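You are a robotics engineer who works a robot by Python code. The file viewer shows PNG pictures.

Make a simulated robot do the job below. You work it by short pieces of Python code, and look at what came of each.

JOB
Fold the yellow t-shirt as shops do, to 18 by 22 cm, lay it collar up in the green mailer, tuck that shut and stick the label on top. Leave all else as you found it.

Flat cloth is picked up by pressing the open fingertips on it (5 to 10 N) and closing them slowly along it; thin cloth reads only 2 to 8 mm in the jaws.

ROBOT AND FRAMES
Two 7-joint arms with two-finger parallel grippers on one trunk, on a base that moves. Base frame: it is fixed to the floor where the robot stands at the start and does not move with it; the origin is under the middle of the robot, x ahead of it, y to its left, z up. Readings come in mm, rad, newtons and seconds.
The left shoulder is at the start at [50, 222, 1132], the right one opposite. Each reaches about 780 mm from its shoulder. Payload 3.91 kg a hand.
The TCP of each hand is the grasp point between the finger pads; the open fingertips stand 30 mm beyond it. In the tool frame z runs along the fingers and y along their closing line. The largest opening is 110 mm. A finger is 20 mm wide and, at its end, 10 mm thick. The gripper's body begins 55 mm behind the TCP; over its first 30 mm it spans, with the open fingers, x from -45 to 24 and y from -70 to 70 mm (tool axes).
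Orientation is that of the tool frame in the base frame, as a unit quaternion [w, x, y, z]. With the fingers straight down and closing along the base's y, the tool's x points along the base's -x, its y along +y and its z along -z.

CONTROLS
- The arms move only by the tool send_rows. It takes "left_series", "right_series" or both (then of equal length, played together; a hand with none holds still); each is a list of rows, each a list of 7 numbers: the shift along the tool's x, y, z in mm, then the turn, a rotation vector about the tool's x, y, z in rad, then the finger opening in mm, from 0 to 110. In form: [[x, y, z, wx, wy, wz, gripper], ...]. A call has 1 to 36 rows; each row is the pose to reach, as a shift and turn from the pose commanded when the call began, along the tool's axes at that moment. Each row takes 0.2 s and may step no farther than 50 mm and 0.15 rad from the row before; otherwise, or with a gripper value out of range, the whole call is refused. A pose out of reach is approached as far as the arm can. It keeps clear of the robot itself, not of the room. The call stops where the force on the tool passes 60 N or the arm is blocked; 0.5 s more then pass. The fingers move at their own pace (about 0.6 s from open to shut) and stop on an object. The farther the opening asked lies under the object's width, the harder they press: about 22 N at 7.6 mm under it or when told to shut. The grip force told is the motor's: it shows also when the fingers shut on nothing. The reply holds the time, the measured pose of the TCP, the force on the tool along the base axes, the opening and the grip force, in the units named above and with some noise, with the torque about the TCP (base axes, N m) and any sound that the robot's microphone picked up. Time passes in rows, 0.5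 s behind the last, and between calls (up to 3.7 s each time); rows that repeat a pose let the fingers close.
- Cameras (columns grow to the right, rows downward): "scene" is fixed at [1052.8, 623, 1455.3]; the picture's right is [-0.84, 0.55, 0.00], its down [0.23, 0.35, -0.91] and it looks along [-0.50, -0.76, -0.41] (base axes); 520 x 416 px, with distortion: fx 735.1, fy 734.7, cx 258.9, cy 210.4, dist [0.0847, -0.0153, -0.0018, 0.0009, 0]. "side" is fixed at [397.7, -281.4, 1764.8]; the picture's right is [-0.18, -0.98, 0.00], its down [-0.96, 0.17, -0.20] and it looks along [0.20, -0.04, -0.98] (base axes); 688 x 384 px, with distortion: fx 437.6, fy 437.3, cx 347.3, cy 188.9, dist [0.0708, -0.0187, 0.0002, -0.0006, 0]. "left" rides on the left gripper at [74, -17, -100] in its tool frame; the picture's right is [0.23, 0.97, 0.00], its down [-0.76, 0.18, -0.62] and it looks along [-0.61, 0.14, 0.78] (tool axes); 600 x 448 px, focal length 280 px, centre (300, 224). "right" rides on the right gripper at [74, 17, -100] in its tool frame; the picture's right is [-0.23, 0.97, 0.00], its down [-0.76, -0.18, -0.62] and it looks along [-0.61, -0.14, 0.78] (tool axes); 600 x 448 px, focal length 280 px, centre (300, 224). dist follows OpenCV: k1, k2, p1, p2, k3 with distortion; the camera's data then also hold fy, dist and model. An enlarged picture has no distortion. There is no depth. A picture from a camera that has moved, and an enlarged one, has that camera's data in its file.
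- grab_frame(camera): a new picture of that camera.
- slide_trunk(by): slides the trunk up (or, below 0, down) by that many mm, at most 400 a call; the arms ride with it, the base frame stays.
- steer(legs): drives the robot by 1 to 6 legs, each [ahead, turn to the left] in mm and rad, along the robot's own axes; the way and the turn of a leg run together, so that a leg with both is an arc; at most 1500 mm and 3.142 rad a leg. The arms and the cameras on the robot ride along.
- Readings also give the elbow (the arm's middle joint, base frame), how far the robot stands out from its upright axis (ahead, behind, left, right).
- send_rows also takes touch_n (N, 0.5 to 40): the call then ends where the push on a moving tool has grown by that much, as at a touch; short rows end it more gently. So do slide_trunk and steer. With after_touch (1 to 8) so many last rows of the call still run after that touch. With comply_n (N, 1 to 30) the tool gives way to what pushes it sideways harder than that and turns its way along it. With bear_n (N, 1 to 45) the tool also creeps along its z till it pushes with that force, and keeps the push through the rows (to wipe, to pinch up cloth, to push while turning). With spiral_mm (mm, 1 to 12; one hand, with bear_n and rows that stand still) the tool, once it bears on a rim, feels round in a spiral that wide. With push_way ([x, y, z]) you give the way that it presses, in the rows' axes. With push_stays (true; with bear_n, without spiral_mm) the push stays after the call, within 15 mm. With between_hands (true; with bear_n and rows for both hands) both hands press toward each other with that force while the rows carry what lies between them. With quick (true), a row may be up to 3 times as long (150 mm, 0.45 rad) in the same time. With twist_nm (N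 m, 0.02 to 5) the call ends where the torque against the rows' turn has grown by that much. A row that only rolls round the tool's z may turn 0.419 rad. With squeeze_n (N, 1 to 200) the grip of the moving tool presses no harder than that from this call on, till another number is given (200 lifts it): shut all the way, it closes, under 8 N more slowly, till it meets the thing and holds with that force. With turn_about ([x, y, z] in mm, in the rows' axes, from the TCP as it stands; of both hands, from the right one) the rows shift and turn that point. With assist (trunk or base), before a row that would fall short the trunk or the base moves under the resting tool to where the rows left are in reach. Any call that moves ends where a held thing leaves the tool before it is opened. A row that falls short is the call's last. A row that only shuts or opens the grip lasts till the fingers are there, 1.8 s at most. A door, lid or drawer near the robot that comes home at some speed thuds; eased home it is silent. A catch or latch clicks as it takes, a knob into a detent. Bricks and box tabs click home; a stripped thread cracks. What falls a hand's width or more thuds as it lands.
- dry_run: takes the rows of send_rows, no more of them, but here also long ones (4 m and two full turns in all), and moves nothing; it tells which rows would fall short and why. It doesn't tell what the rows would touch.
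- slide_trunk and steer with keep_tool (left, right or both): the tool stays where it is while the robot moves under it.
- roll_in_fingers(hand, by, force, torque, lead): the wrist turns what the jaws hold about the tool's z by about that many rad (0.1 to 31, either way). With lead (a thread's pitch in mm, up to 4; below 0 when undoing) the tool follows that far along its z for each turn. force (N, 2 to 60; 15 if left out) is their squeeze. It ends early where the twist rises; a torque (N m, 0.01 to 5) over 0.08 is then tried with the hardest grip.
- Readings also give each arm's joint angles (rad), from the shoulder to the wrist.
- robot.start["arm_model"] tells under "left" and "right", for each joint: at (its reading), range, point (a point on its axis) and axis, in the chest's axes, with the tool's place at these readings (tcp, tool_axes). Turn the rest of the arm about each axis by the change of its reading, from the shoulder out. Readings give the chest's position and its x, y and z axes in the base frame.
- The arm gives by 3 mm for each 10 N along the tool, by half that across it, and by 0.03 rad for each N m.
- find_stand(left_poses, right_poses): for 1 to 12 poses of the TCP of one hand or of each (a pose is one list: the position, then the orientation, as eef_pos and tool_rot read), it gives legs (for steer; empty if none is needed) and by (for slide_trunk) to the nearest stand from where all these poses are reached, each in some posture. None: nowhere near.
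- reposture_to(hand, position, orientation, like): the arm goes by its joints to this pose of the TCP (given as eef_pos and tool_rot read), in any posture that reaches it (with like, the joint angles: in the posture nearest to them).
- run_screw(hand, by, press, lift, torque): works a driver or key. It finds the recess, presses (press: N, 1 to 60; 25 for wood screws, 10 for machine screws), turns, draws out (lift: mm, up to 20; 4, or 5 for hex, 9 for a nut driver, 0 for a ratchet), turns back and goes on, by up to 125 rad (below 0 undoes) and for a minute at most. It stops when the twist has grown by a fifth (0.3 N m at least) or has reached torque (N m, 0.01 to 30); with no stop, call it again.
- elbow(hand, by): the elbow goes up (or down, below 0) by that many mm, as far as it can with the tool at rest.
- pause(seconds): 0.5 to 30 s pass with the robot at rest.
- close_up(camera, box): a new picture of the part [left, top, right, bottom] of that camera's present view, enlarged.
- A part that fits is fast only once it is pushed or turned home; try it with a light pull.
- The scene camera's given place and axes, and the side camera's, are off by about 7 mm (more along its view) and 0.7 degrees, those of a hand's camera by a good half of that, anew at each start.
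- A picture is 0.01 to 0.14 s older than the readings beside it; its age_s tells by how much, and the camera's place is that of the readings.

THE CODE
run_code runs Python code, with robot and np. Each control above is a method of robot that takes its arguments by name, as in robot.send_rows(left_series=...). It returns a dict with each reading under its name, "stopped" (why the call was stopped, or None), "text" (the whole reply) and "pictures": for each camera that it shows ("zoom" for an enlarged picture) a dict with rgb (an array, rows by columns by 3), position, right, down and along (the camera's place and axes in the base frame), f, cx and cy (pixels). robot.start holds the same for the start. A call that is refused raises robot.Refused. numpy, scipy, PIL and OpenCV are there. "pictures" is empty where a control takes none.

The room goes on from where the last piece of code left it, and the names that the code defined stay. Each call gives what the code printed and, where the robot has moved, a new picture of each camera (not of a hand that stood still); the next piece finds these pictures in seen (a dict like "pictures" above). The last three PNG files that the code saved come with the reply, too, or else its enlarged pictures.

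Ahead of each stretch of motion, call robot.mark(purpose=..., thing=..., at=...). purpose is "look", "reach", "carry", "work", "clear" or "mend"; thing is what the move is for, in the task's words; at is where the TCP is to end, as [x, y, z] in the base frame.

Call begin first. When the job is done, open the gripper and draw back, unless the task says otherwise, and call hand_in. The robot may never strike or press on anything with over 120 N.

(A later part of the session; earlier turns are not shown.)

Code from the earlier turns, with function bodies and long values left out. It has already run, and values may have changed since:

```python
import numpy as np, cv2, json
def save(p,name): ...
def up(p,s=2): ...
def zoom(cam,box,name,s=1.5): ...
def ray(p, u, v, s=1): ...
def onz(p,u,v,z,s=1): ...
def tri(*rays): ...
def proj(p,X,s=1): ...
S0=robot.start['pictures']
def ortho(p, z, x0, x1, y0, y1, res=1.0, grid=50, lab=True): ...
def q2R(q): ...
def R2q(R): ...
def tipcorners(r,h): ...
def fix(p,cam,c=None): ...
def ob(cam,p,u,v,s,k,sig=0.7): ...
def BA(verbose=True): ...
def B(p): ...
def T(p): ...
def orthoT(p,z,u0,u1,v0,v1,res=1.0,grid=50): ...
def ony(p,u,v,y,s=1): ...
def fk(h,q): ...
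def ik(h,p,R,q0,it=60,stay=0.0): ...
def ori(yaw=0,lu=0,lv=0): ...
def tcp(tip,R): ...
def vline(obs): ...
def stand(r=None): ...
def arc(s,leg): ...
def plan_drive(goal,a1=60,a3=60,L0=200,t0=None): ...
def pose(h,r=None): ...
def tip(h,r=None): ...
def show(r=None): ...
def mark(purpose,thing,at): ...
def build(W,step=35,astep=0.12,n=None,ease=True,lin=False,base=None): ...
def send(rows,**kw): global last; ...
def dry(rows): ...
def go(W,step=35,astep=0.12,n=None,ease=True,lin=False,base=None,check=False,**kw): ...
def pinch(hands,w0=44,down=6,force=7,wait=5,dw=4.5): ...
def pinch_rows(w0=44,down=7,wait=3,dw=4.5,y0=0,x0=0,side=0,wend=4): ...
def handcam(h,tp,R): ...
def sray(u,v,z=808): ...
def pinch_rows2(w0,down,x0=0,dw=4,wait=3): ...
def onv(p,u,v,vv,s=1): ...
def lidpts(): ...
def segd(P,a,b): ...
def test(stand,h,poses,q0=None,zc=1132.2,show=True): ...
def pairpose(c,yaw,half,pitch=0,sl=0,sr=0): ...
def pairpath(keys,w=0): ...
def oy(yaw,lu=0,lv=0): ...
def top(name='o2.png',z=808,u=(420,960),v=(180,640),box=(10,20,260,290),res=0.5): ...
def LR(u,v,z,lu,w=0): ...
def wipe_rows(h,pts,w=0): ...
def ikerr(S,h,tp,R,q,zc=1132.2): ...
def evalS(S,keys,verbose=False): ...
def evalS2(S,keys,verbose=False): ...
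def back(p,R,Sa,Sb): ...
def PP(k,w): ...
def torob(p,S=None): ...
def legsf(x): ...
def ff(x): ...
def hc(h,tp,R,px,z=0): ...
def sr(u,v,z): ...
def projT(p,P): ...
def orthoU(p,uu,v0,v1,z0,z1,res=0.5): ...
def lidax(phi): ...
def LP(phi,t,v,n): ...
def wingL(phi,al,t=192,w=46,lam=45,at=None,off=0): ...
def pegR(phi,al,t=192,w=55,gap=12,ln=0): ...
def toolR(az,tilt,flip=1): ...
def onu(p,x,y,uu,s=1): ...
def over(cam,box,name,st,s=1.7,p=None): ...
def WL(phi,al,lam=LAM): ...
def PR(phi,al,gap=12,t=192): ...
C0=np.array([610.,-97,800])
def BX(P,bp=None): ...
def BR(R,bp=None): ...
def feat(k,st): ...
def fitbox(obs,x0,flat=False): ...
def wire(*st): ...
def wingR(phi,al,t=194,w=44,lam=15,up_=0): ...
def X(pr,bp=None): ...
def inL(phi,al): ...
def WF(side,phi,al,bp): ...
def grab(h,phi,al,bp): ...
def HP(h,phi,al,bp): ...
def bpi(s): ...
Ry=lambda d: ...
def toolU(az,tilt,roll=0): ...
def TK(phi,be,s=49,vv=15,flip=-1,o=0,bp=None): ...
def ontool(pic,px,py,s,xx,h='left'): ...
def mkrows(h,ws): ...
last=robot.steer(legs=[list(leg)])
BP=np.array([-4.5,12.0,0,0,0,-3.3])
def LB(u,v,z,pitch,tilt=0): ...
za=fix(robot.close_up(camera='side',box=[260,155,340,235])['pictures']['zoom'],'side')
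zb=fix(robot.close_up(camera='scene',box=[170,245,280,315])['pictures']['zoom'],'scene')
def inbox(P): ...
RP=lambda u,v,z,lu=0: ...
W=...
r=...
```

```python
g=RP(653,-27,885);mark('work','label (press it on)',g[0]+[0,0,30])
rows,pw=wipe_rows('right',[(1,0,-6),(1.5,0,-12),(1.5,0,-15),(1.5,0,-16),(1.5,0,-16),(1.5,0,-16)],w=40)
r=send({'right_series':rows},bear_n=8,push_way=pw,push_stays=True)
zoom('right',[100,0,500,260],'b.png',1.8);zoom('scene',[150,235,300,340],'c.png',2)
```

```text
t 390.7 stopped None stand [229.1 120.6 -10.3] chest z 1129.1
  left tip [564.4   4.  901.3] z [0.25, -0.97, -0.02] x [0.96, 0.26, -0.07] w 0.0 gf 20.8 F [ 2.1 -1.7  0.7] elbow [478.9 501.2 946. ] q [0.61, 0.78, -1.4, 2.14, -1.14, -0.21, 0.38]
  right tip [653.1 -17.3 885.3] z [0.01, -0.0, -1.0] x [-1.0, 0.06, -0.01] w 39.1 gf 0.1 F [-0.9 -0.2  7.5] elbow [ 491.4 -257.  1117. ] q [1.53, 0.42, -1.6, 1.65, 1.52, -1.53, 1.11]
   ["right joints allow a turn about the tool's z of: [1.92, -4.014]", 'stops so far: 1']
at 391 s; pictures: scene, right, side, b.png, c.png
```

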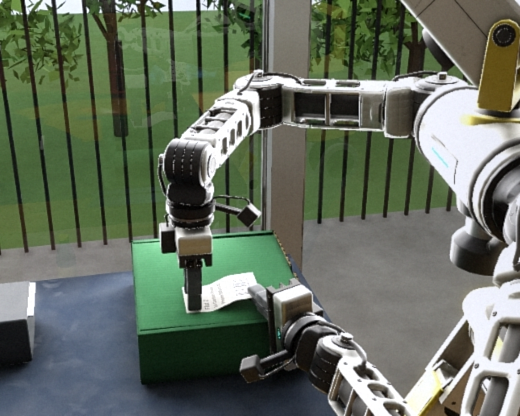

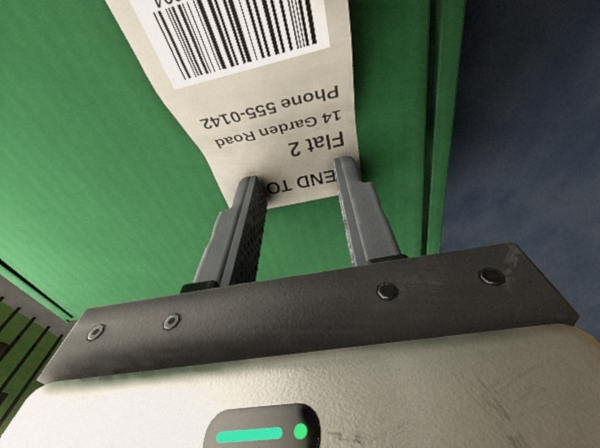

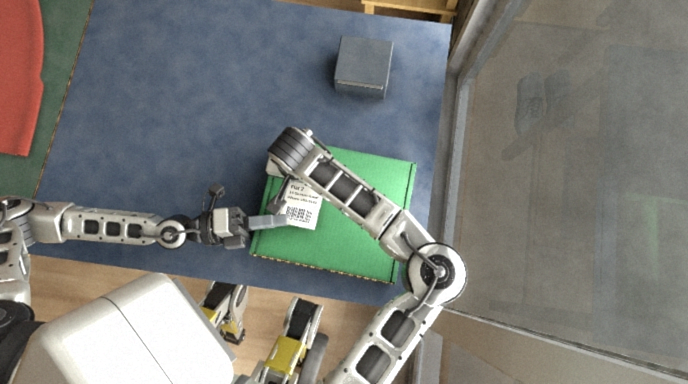

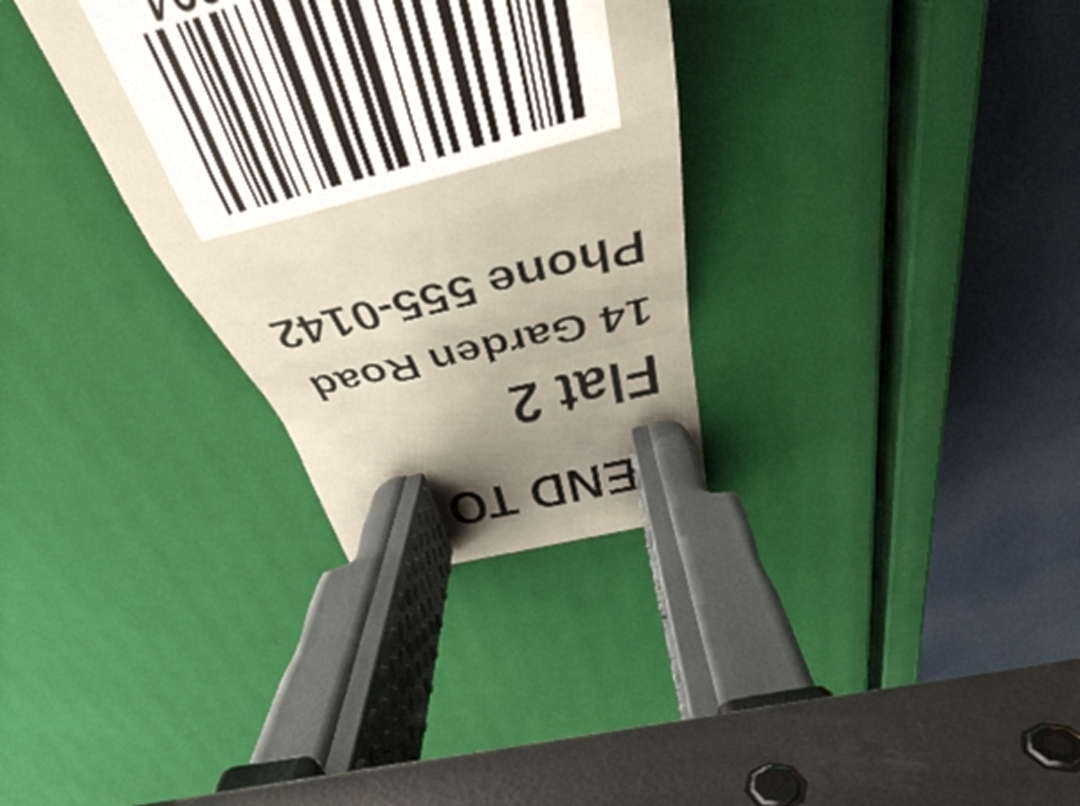

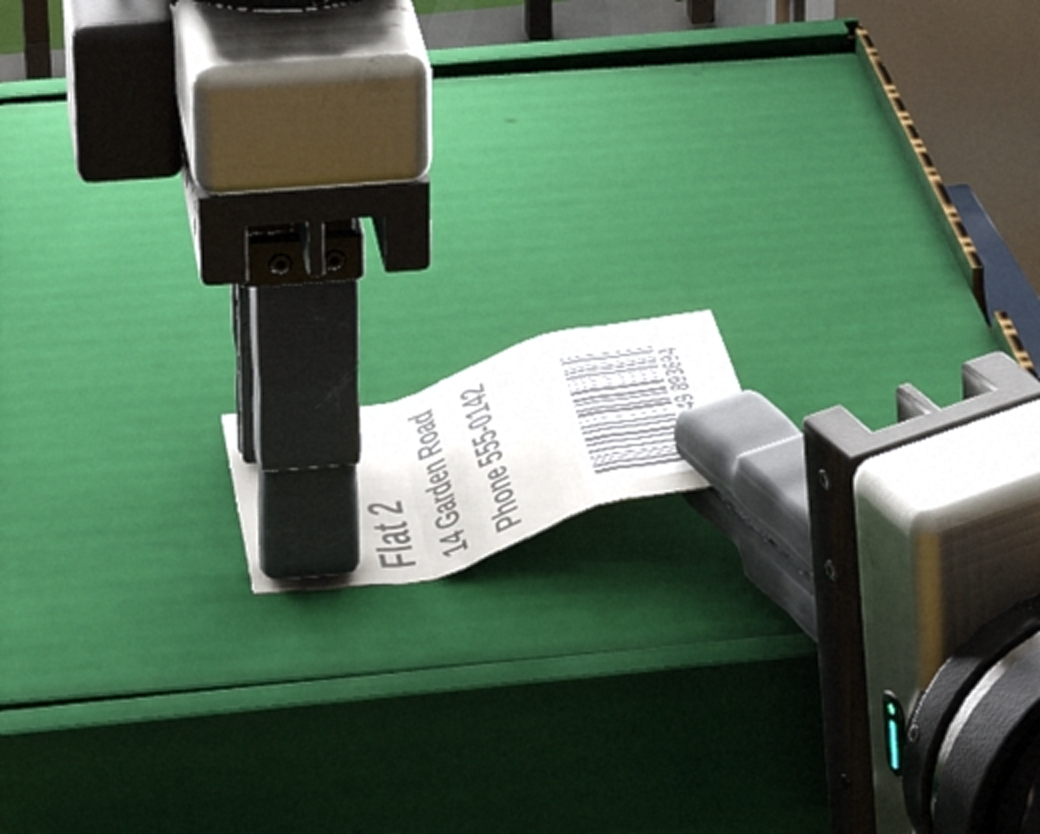

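```python
tl,Rl=tip('left'),pose('left')[1];ax=-Rl[:,2]
ws=[(tl+[0,0,2],Rl,5),(tl+[0,0,5],Rl,10),(tl+ax*8+[-3,0,5],Rl,10),(tl+ax*26+[-8,0,5.5],Rl,10),(tl+ax*52+[-10,0,10],Rl,10),(tl+ax*78+[0,8,24],Rl,10),(tl+ax*88+[6,14,32],Rl,10)]
r=robot.dry_run(left_series=mkrows('left',ws));print(r['text'][:200])
if 'every row is in reach' in r['text']:
    mark('clear','label',ws[-1][0]+30*ax)
    r=send({'left_series':mkrows('left',ws)})
    zoom('right',[100,0,500,260],'b.png',1.8);zoom('scene',[150,235,300,340],'c.png',2)
```

```text
every row is in reach
t 392.7 stopped None stand [229.  120.5 -10.3] chest z 1129.3
  left tip [548.3 103.6 935.7] z [0.25, -0.97, -0.02] x [0.97, 0.25, -0.07] w 10.1 gf 0.0 F [-2.5 -1.4  0. ] elbow [ 437.3  585.3 1029. ] q [0.61, 1.2, -1.41, 2.36, -1.98, -0.26, 1.29]
  right tip [653.  -17.1 885.3] z [0.01, -0.0, -1.0] x [-1.0, 0.06, -0.01] w 39.1 gf 0.5 F [-0.8 -0.2  7.3] elbow [ 491.4 -257.  1117. ] q [1.53, 0.42, -1.6, 1.65, 1.52, -1.53, 1.11]
   ["left joints allow a turn about the tool's z of: [5.061, -1.745]", 'stops so far: 1']
at 393 s; pictures: scene, left, side, b.png, c.png
```

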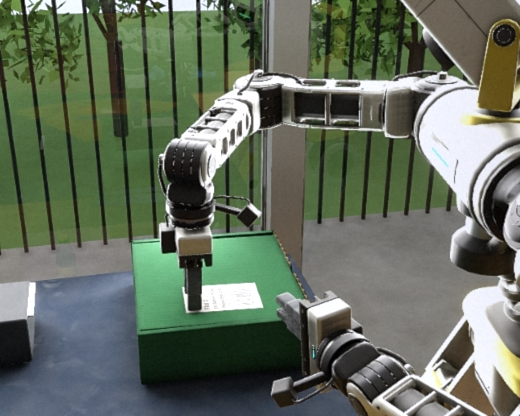

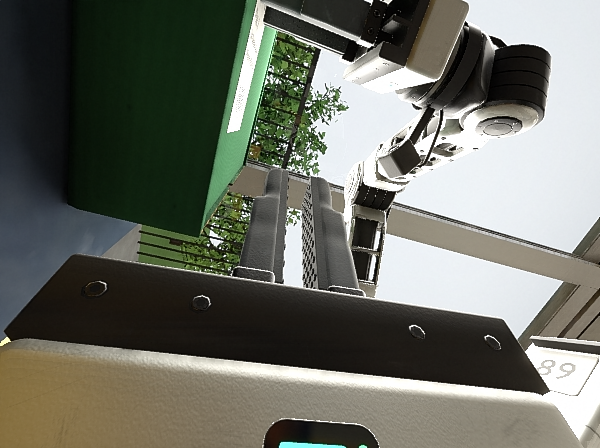

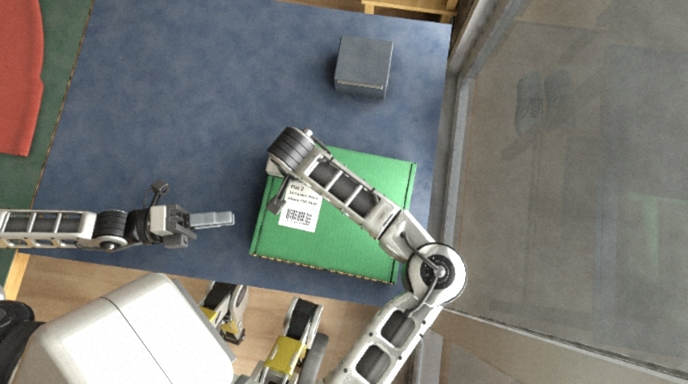

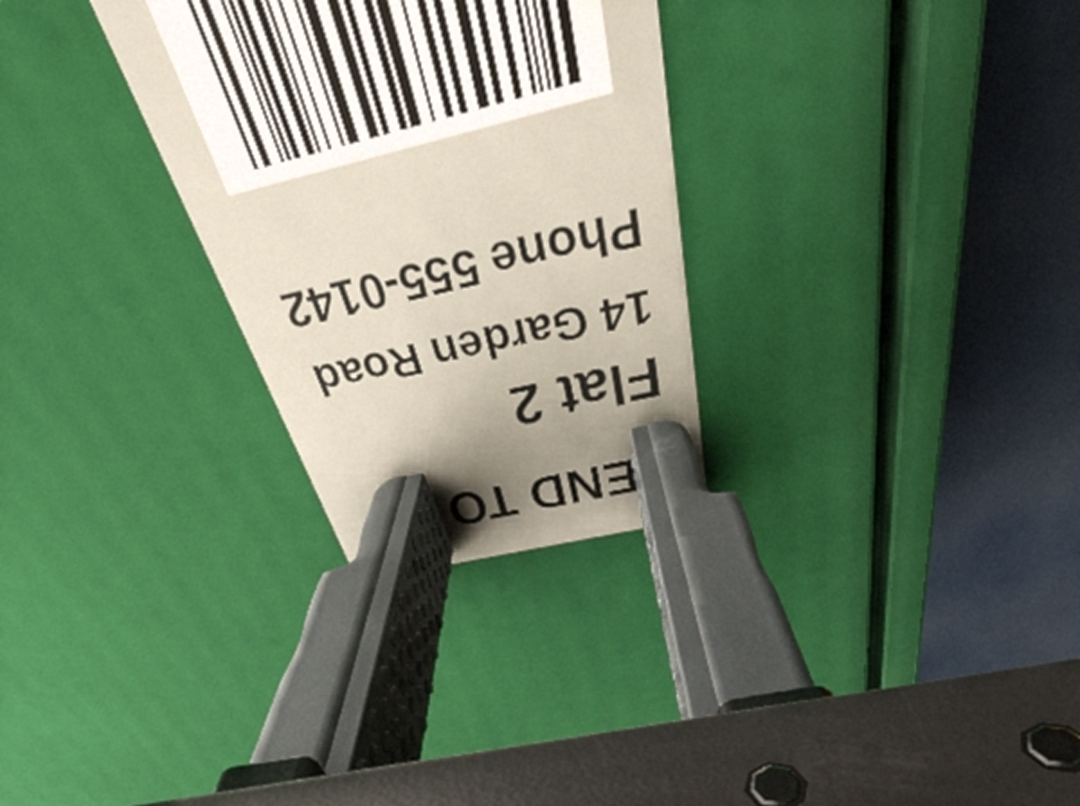

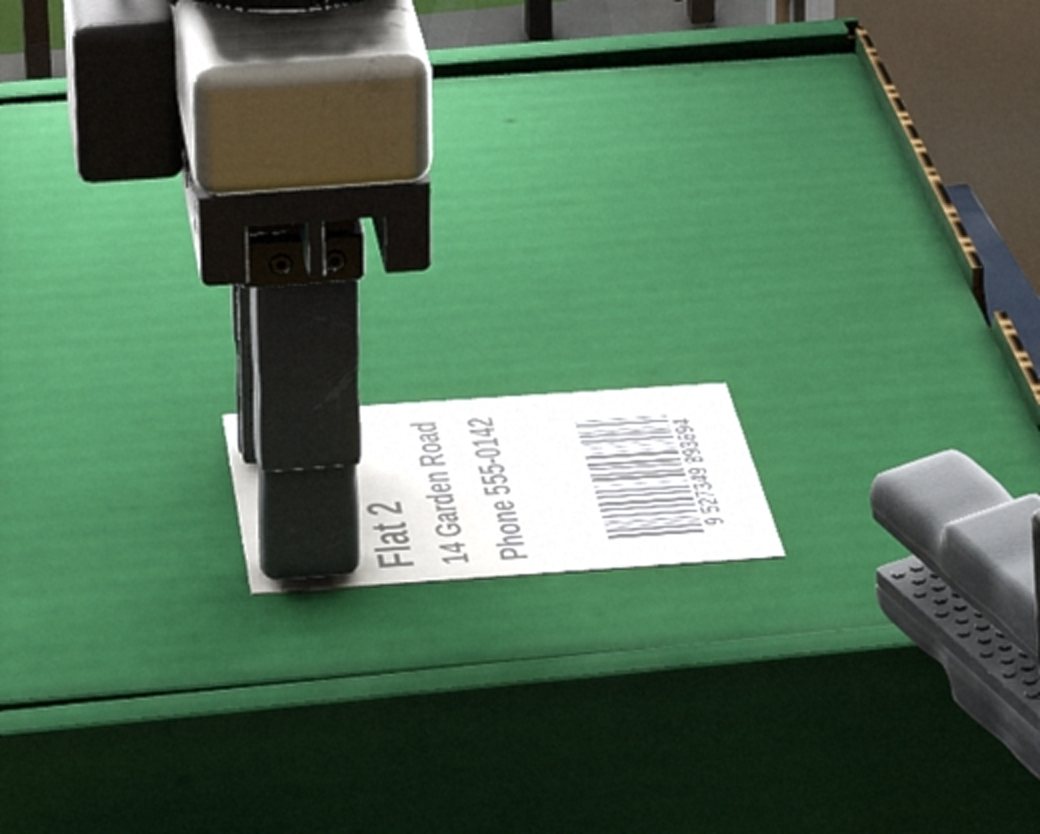

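```python
for u0,u1,zs in [(653,612,884.6),(612,570,883.7)]:
    g=RP(u1,-27,zs);mark('work','label (press it on)',g[0]+[0,0,30])
    ws=[(*RP(u0-1,-27,892),40),(*RP((u0+u1)/2,-27,897),40),(*RP(u1+2,-27,893),40),(*RP(u1,-27,888.5),40)]
    r=send({'right_series':mkrows('right',ws)})
    dz=zs+0.5-tip('right')[2]
    rows,pw=wipe_rows('right',[(0,0,dz*0.6),(0,0,dz),(0,0,dz),(0,0,dz),(0,0,dz),(0,0,dz)],w=40)
    r=send({'right_series':rows},bear_n=10,push_way=pw)
zoom('right',[100,0,500,260],'b.png',1.8);zoom('scene',[150,235,300,340],'c.png',2)
```

```text
t 393.9 stopped None stand [229.1 120.6 -10.3] chest z 1129.3
  left tip [548.9 103.3 935.5] z [0.25, -0.97, -0.02] x [0.97, 0.25, -0.07] w 10.1 gf 0.0 F [-2.4 -1.8  1.2] elbow [ 437.3  585.3 1029. ] q [0.61, 1.2, -1.41, 2.36, -1.98, -0.26, 1.29]
  right tip [611.1 -15.1 885.9] z [-0.0, 0.0, -1.0] x [-1.0, 0.06, 0.0] w 39.1 gf 0.1 F [ 2.1  0.3 -0.4] elbow [ 481.2 -273.2 1116. ] q [1.52, 0.48, -1.59, 1.84, 1.52, -1.54, 1.23]
   ["right joints allow a turn about the tool's z of: [1.745, -4.189]", 'stops so far: 1']
t 395.2 stopped None stand [229.1 120.6 -10.3] chest z 1129.3
  left tip [547.5 103.3 935.7] z [0.25, -0.97, -0.02] x [0.97, 0.25, -0.07] w 10.1 gf 0.0 F [-1.7 -2.3  1. ] elbow [ 436.3  584.9 1029. ] q [0.61, 1.2, -1.41, 2.36, -1.98, -0.26, 1.28]
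  right tip [612.  -15.4 884.5] z [0.01, -0.0, -1.0] x [-1.0, 0.06, -0.01] w 39.1 gf 0.2 F [ 1.3 -1.7  9.9] elbow [ 481.2 -273.2 1115. ] q [1.52, 0.48, -1.59, 1.84, 1.51, -1.54, 1.23]
   ["right joints allow a turn about the tool's z of: [1.745, -4.189]", 'stops so far: 1']
t 396.4 stopped None stand [229.1 120.6 -10.3] chest z 1129.3
  left tip [548.2 103.4 935.8] z [0.25, -0.97, -0.02] x [0.97, 0.25, -0.07] w 10.1 gf 0.0 F [-1.7 -1.9  0.1] elbow [ 436.   585.9 1029. ] q [0.61, 1.2, -1.41, 2.36, -1.98, -0.26, 1.28]
  right tip [569.  -13.4 884.1] z [-0.01, 0.0, -1.0] x [-1.0, 0.05, 0.01] w 39.1 gf 0.0 F [ 2.7 -0.2 -0.1] elbow [ 472.4 -284.7 1112. ] q [1.51, 0.54, -1.59, 2.01, 1.51, -1.55, 1.35]
   ["right joints allow a turn about the tool's z of: [1.571, -4.189]", 'stops so far: 1']
t 397.7 stopped None stand [229.1 120.6 -10.3] chest z 1129.3
  left tip [547.6 103.4 935.7] z [0.25, -0.97, -0.02] x [0.97, 0.25, -0.07] w 10.1 gf 0.0 F [-1.9 -1.6  0.3] elbow [ 436.3  584.9 1029. ] q [0.61, 1.2, -1.41, 2.36, -1.98, -0.26, 1.28]
  right tip [568.9 -13.2 883.8] z [-0.01, 0.0, -1.0] x [-1.0, 0.05, 0.01] w 39.4 gf 0.4 F [ 1.4 -1.2  9.3] elbow [ 472.4 -284.7 1112. ] q [1.51, 0.53, -1.59, 2.01, 1.5, -1.55, 1.35]
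   ["right joints allow a turn about the tool's z of: [1.571, -4.189]", 'stops so far: 1']
at 398 s; pictures: scene, right, side, b.png, c.png
```

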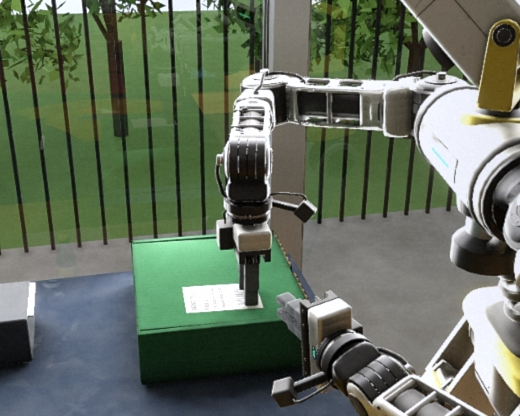

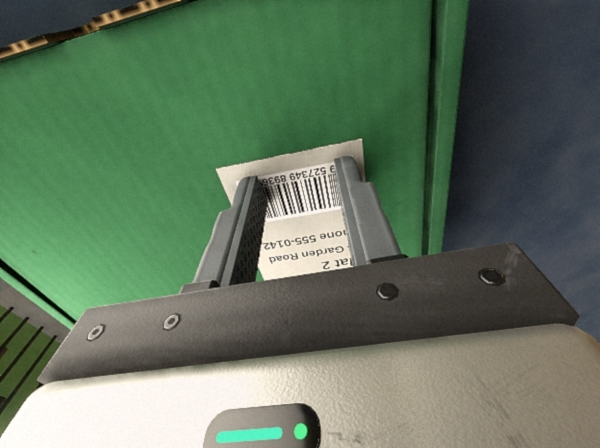

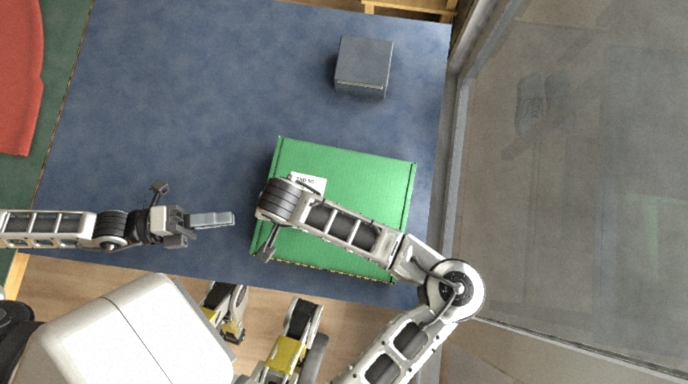

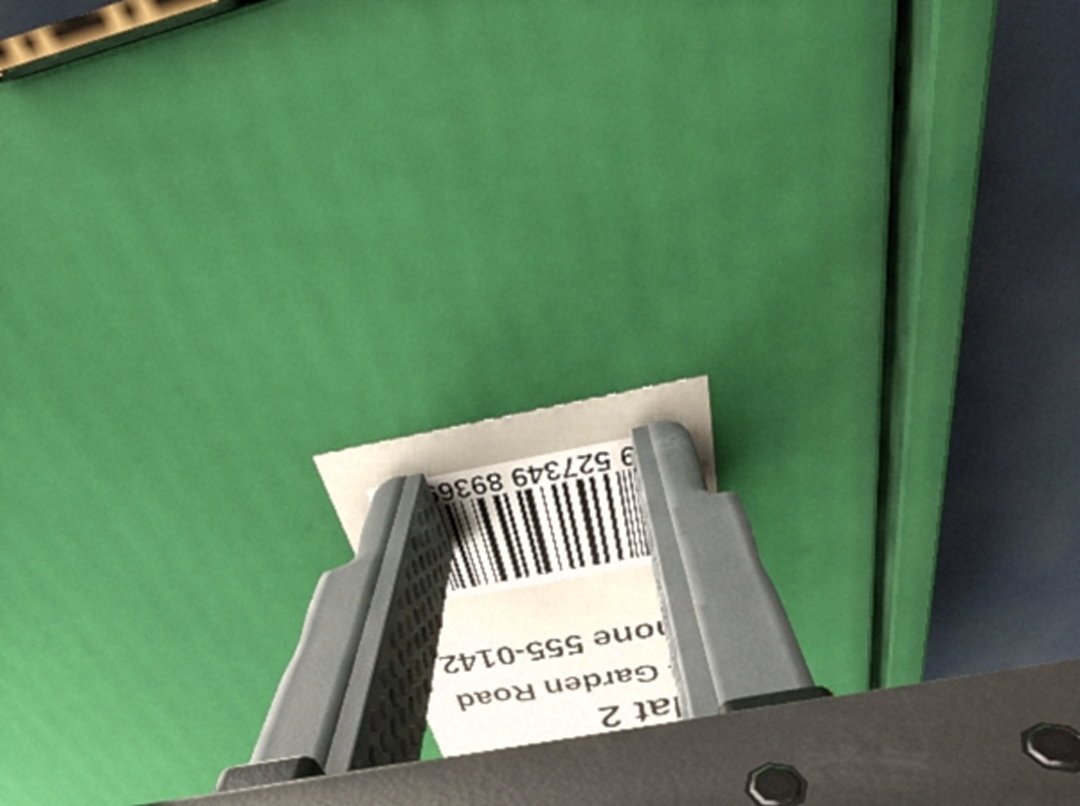

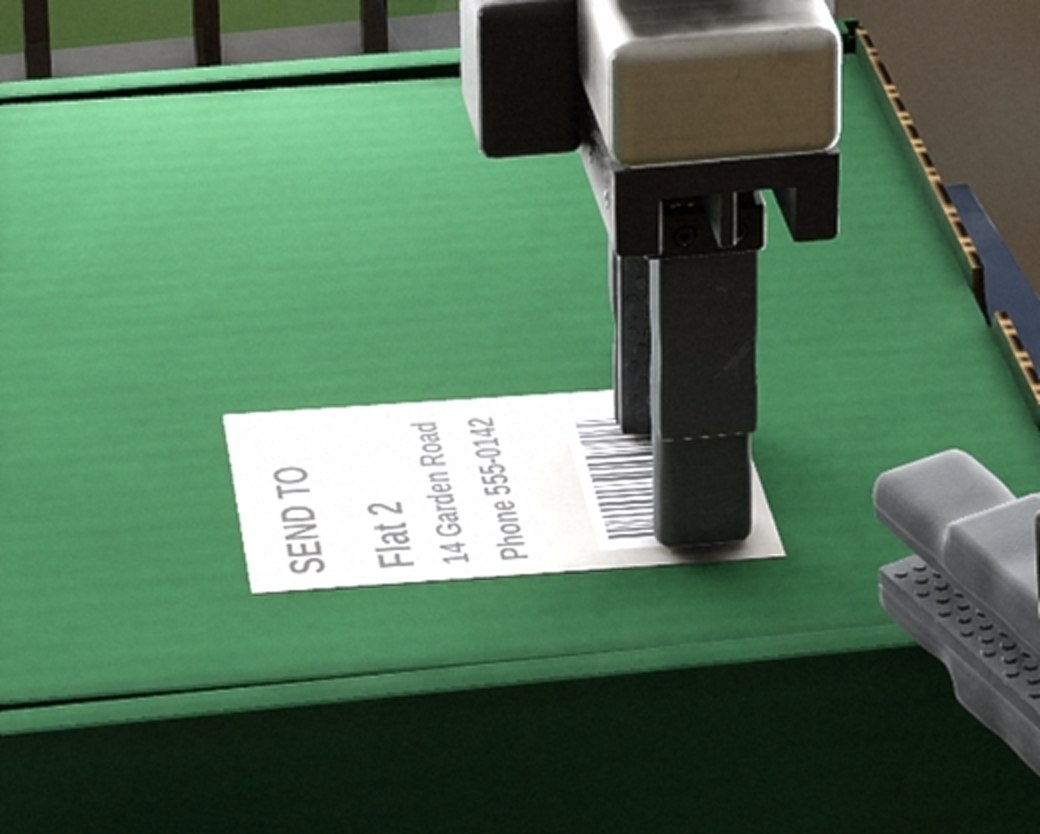

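```python
zA=fix(robot.close_up(camera='scene',box=[125,225,325,390])['pictures']['zoom'],'scene')
g=RP(584,-27,884);mark('work','label (rub it to check that it holds)',g[0]+[0,0,30])
d=BR(np.eye(3))@np.array([1.,0,0])
rows,pw=wipe_rows('right',[tuple(d*s+[0,0,1.2]) for s in(0,3,7,11,14,14)],w=40)
r=send({'right_series':rows},bear_n=5,push_way=pw)
zB=fix(robot.close_up(camera='scene',box=[125,225,325,390])['pictures']['zoom'],'scene')
save(up(zA,2),'a.png');save(up(zB,2),'b.png')
```

```text
t 399.1 stopped None stand [229.  120.5 -10.3] chest z 1129.3
  left tip [547.5 103.5 935.9] z [0.25, -0.97, -0.02] x [0.97, 0.25, -0.07] w 10.1 gf 0.1 F [-1.8 -1.7 -0.5] elbow [ 436.3  584.9 1029. ] q [0.61, 1.2, -1.41, 2.36, -1.98, -0.26, 1.28]
  right tip [581.7 -13.7 884.1] z [-0.01, -0.0, -1.0] x [-1.0, 0.05, 0.01] w 39.1 gf 0.1 F [-2.7  0.5  7.1] elbow [ 475.2 -280.6 1112. ] q [1.51, 0.52, -1.58, 1.95, 1.51, -1.55, 1.31]
   ["right joints allow a turn about the tool's z of: [1.745, -4.189]", 'stops so far: 1']
at 399 s; pictures: scene, right, side, a.png, b.png
```

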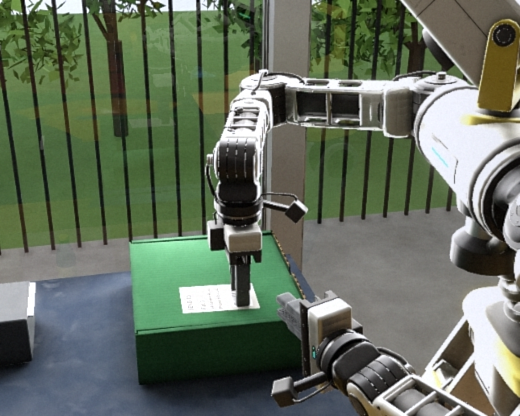

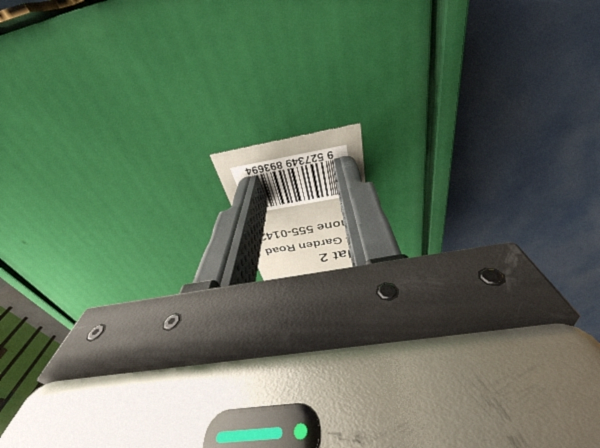

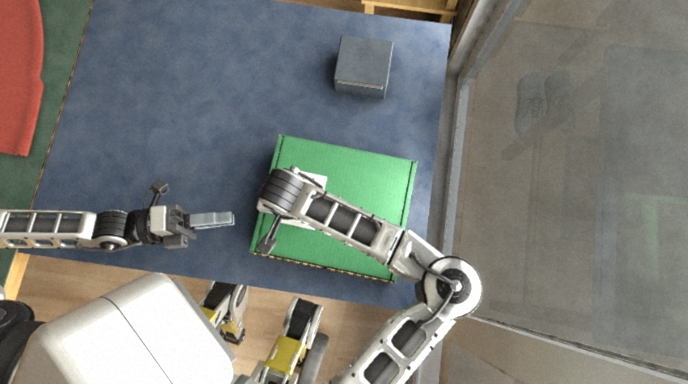

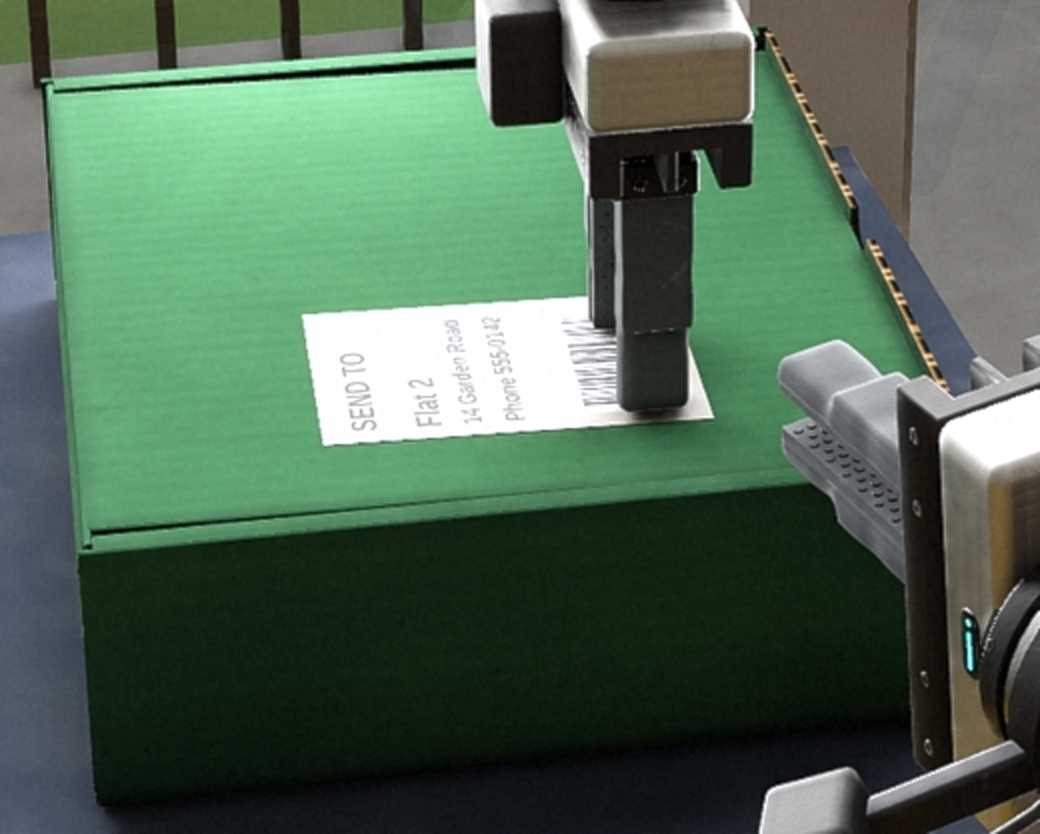

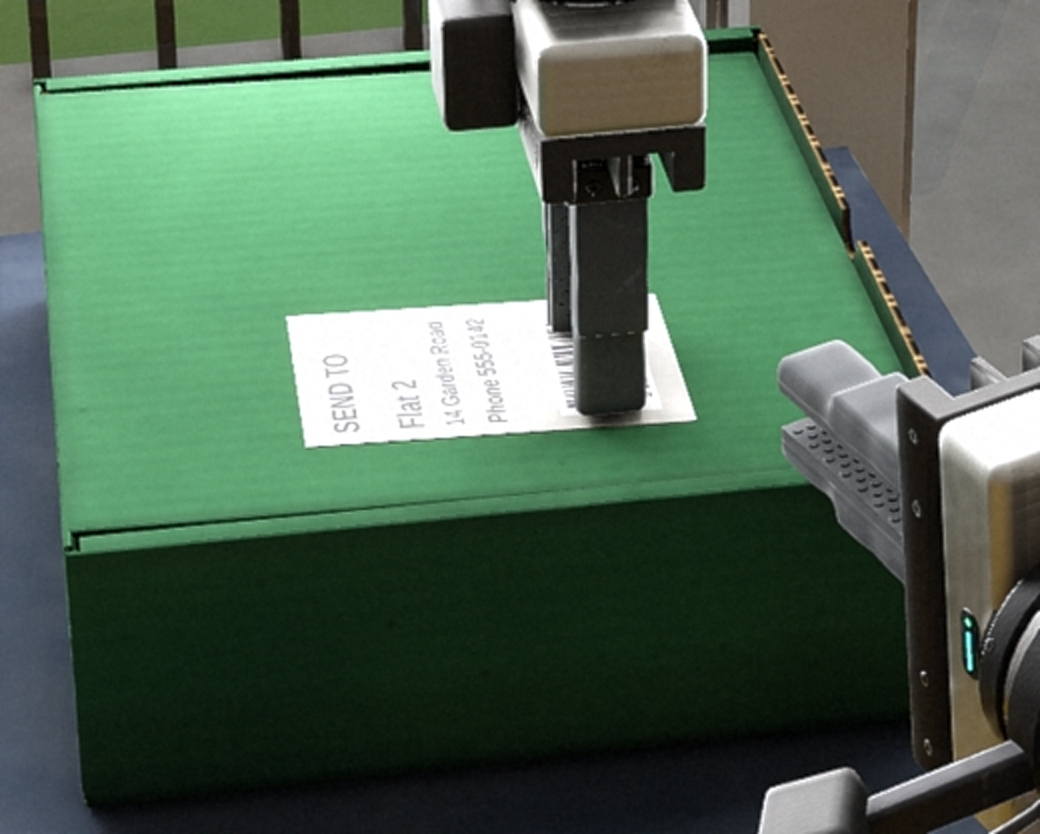

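```python
tr,Rr=tip('right'),pose('right')[1];tl,Rl=tip('left'),pose('left')[1]
W={'right':[(tr+[0,0,25],Rr,40),((585,-25,975),ori(-3,-4,0),60),((590,-50,1050),ori(-3,-8,0),80)],
   'left':[(tl+[4,4,8],Rl,20),((580,125,985),toolR(-77,15),55),((610,145,1030),toolR(-78,28),80)]}
S=stand();q,e,pts=ikerr(S,'right',np.array(W['right'][-1][0],float),W['right'][-1][1],last['right_joint angles'],zc=1129);print(e,pts[3].round())
r=go(W,step=30,check=True)
if 'every row is in reach' in r['text']:
    mark('clear','green mailer',(586,-50,1080))
    r=go(W,step=30)
    zoom('scene',[110,215,335,395],'a.png',2);zoom('side',[230,120,440,295],'b.png',1.8);zoom('left',[0,0,450,300],'c.png',1.6)
```

```text
0.033153610415323706 [ 451. -307. 1193.]
rows 8
DRY every row is in reach
rows 8
t 401.7 stopped None stand [229.1 120.6 -10.3] chest z 1129.3
  left tip [ 610.7  145.3 1029.8] z [0.19, -0.86, -0.47] x [0.98, 0.21, 0.0] w 80.2 gf 0.1 F [-1.5 -2.   0.5] elbow [ 450.1  597.1 1109. ] q [1.25, 1.34, -1.22, 2.38, -1.36, 0.58, 1.31]
  right tip [ 591.3  -51.3 1047.2] z [0.14, 0.01, -0.99] x [-0.99, 0.05, -0.14] w 80.2 gf 0.0 F [ 1.9  0.1 -1.9] elbow [ 446.1 -306.5 1190. ] q [1.8, 0.63, -1.35, 1.97, 1.75, -1.76, 1.24]
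   ["left joints allow a turn about the tool's z of: [4.363, -1.745]", "right joints allow a turn about the tool's z of: [1.745, -4.189]", 'stops so far: 1']
at 402 s; pictures: scene, right, left, side, a.png, b.png, c.png
```

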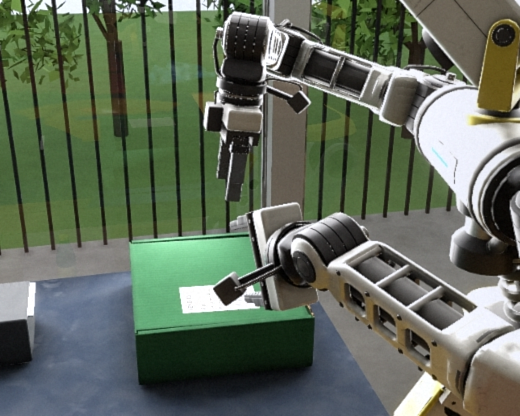

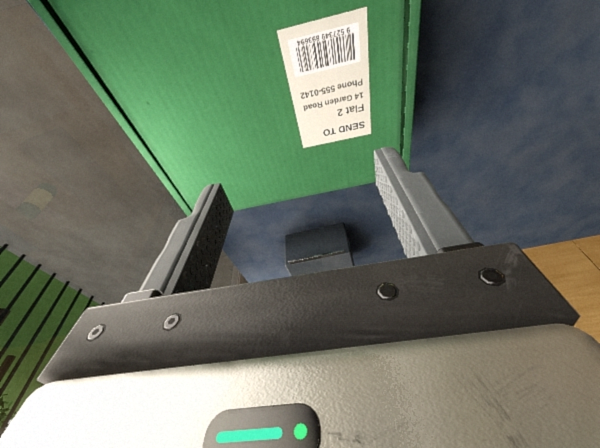

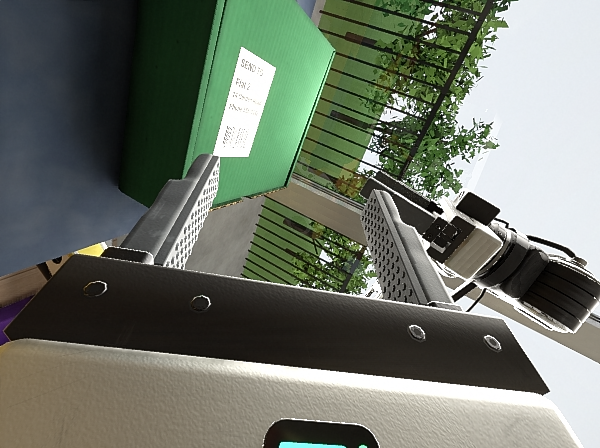

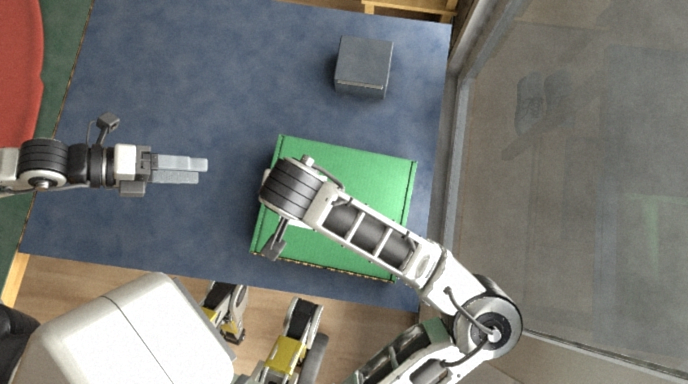

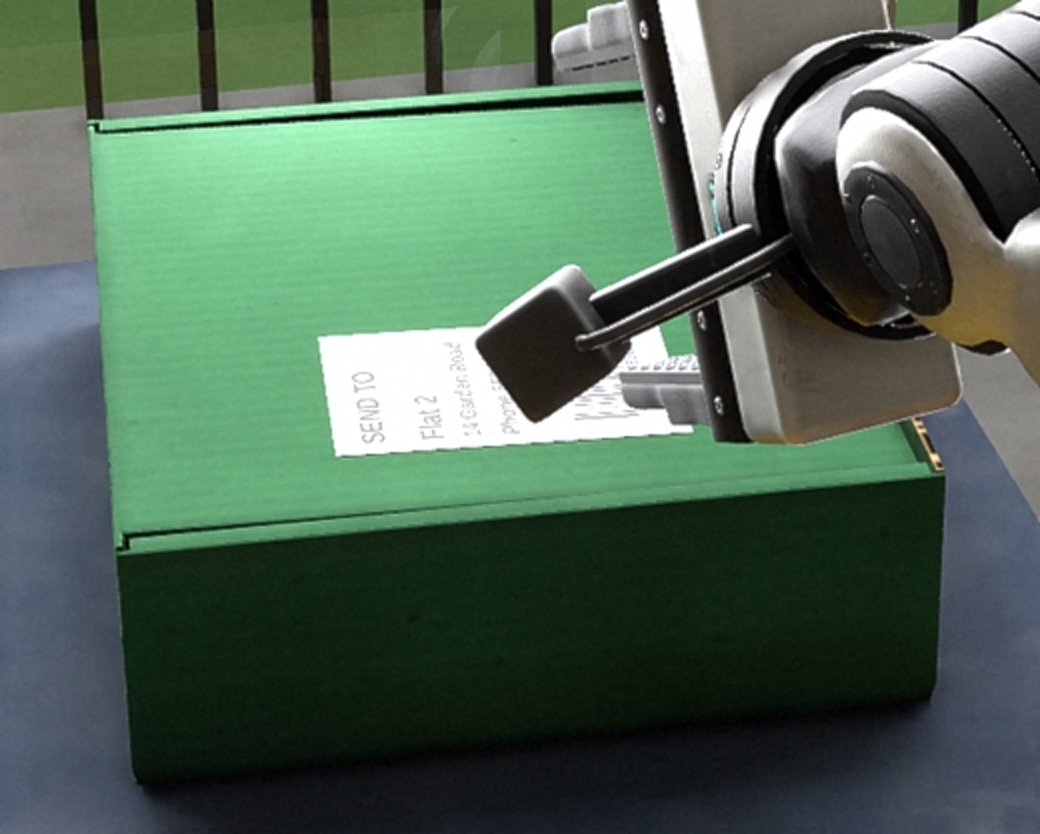

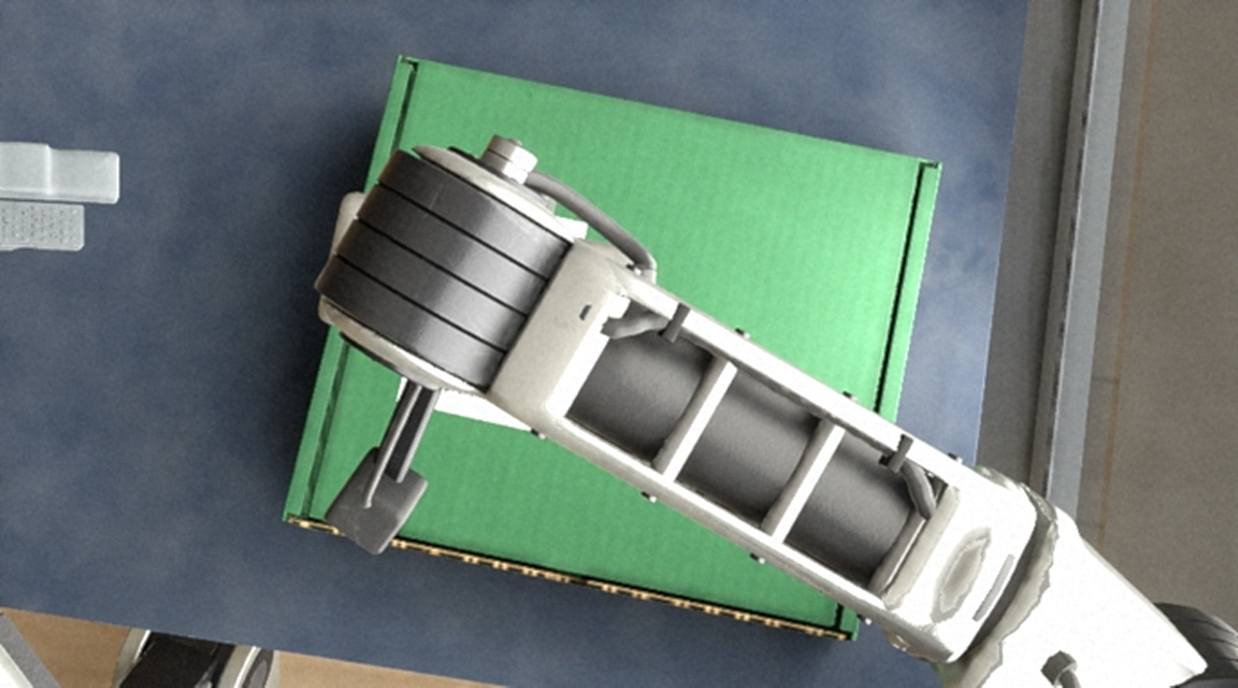

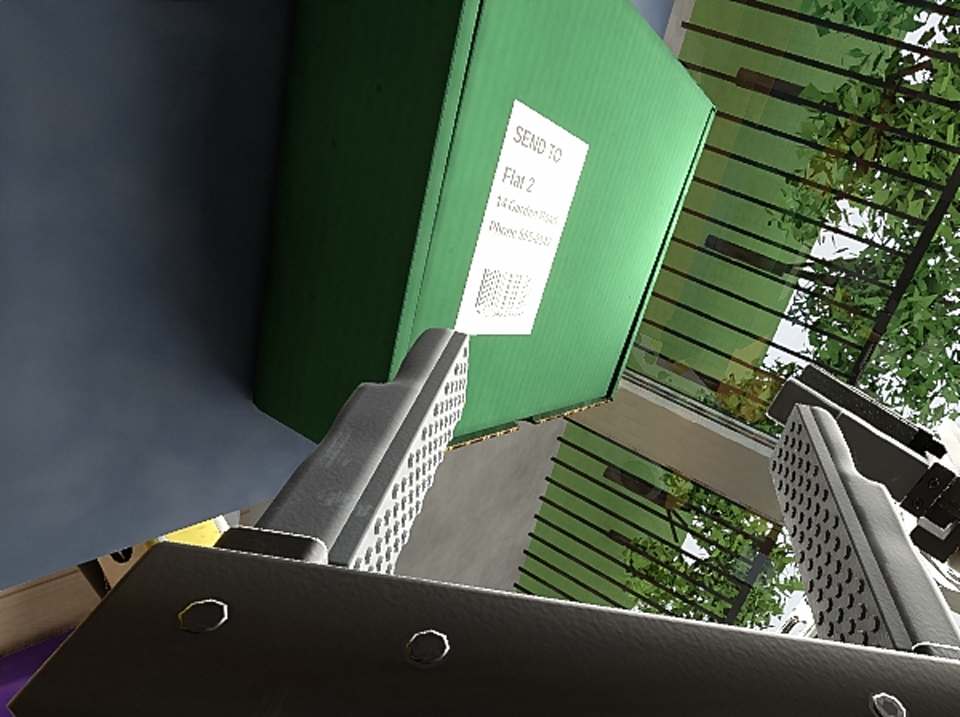

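```python
from PIL import Image
s0=S0['pictures'] if 'pictures' in S0 else S0
for c,n in(('side','a.png'),('scene','b.png')):
    now=robot.grab_frame(camera=c)['pictures'][c]['rgb']
    Image.fromarray(np.concatenate([s0[c]['rgb'],now],0 if c=='side' else 1)).save(n)
```

```text
at 402 s; pictures: a.png, b.png
```

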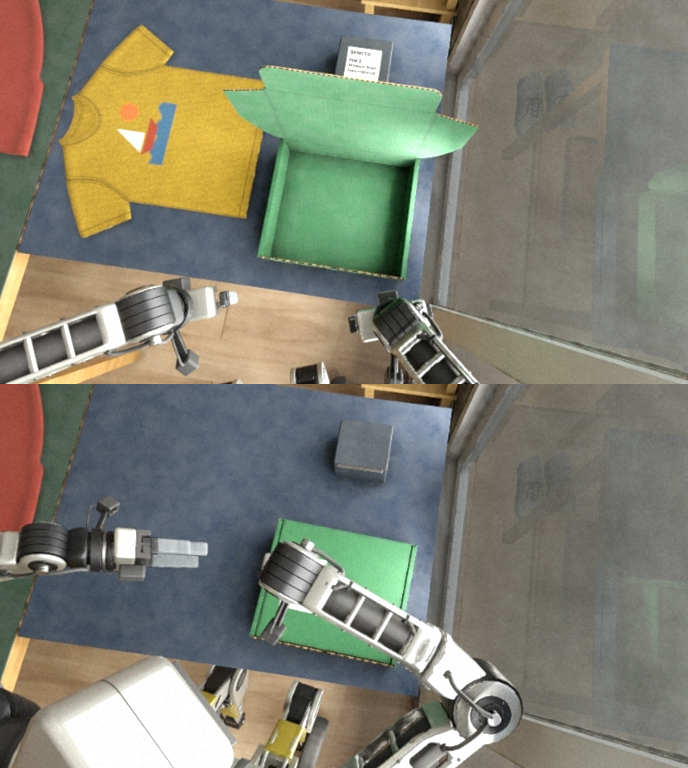

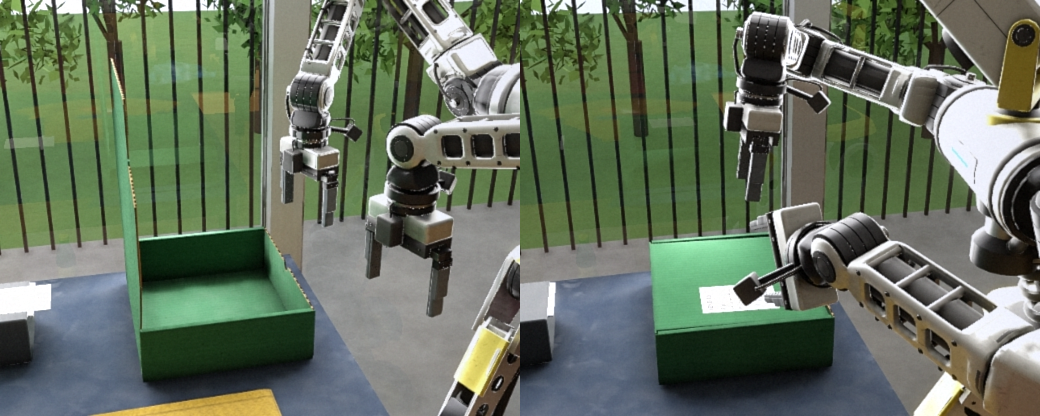

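Request:
hand_in()

```text
Handed in.
```

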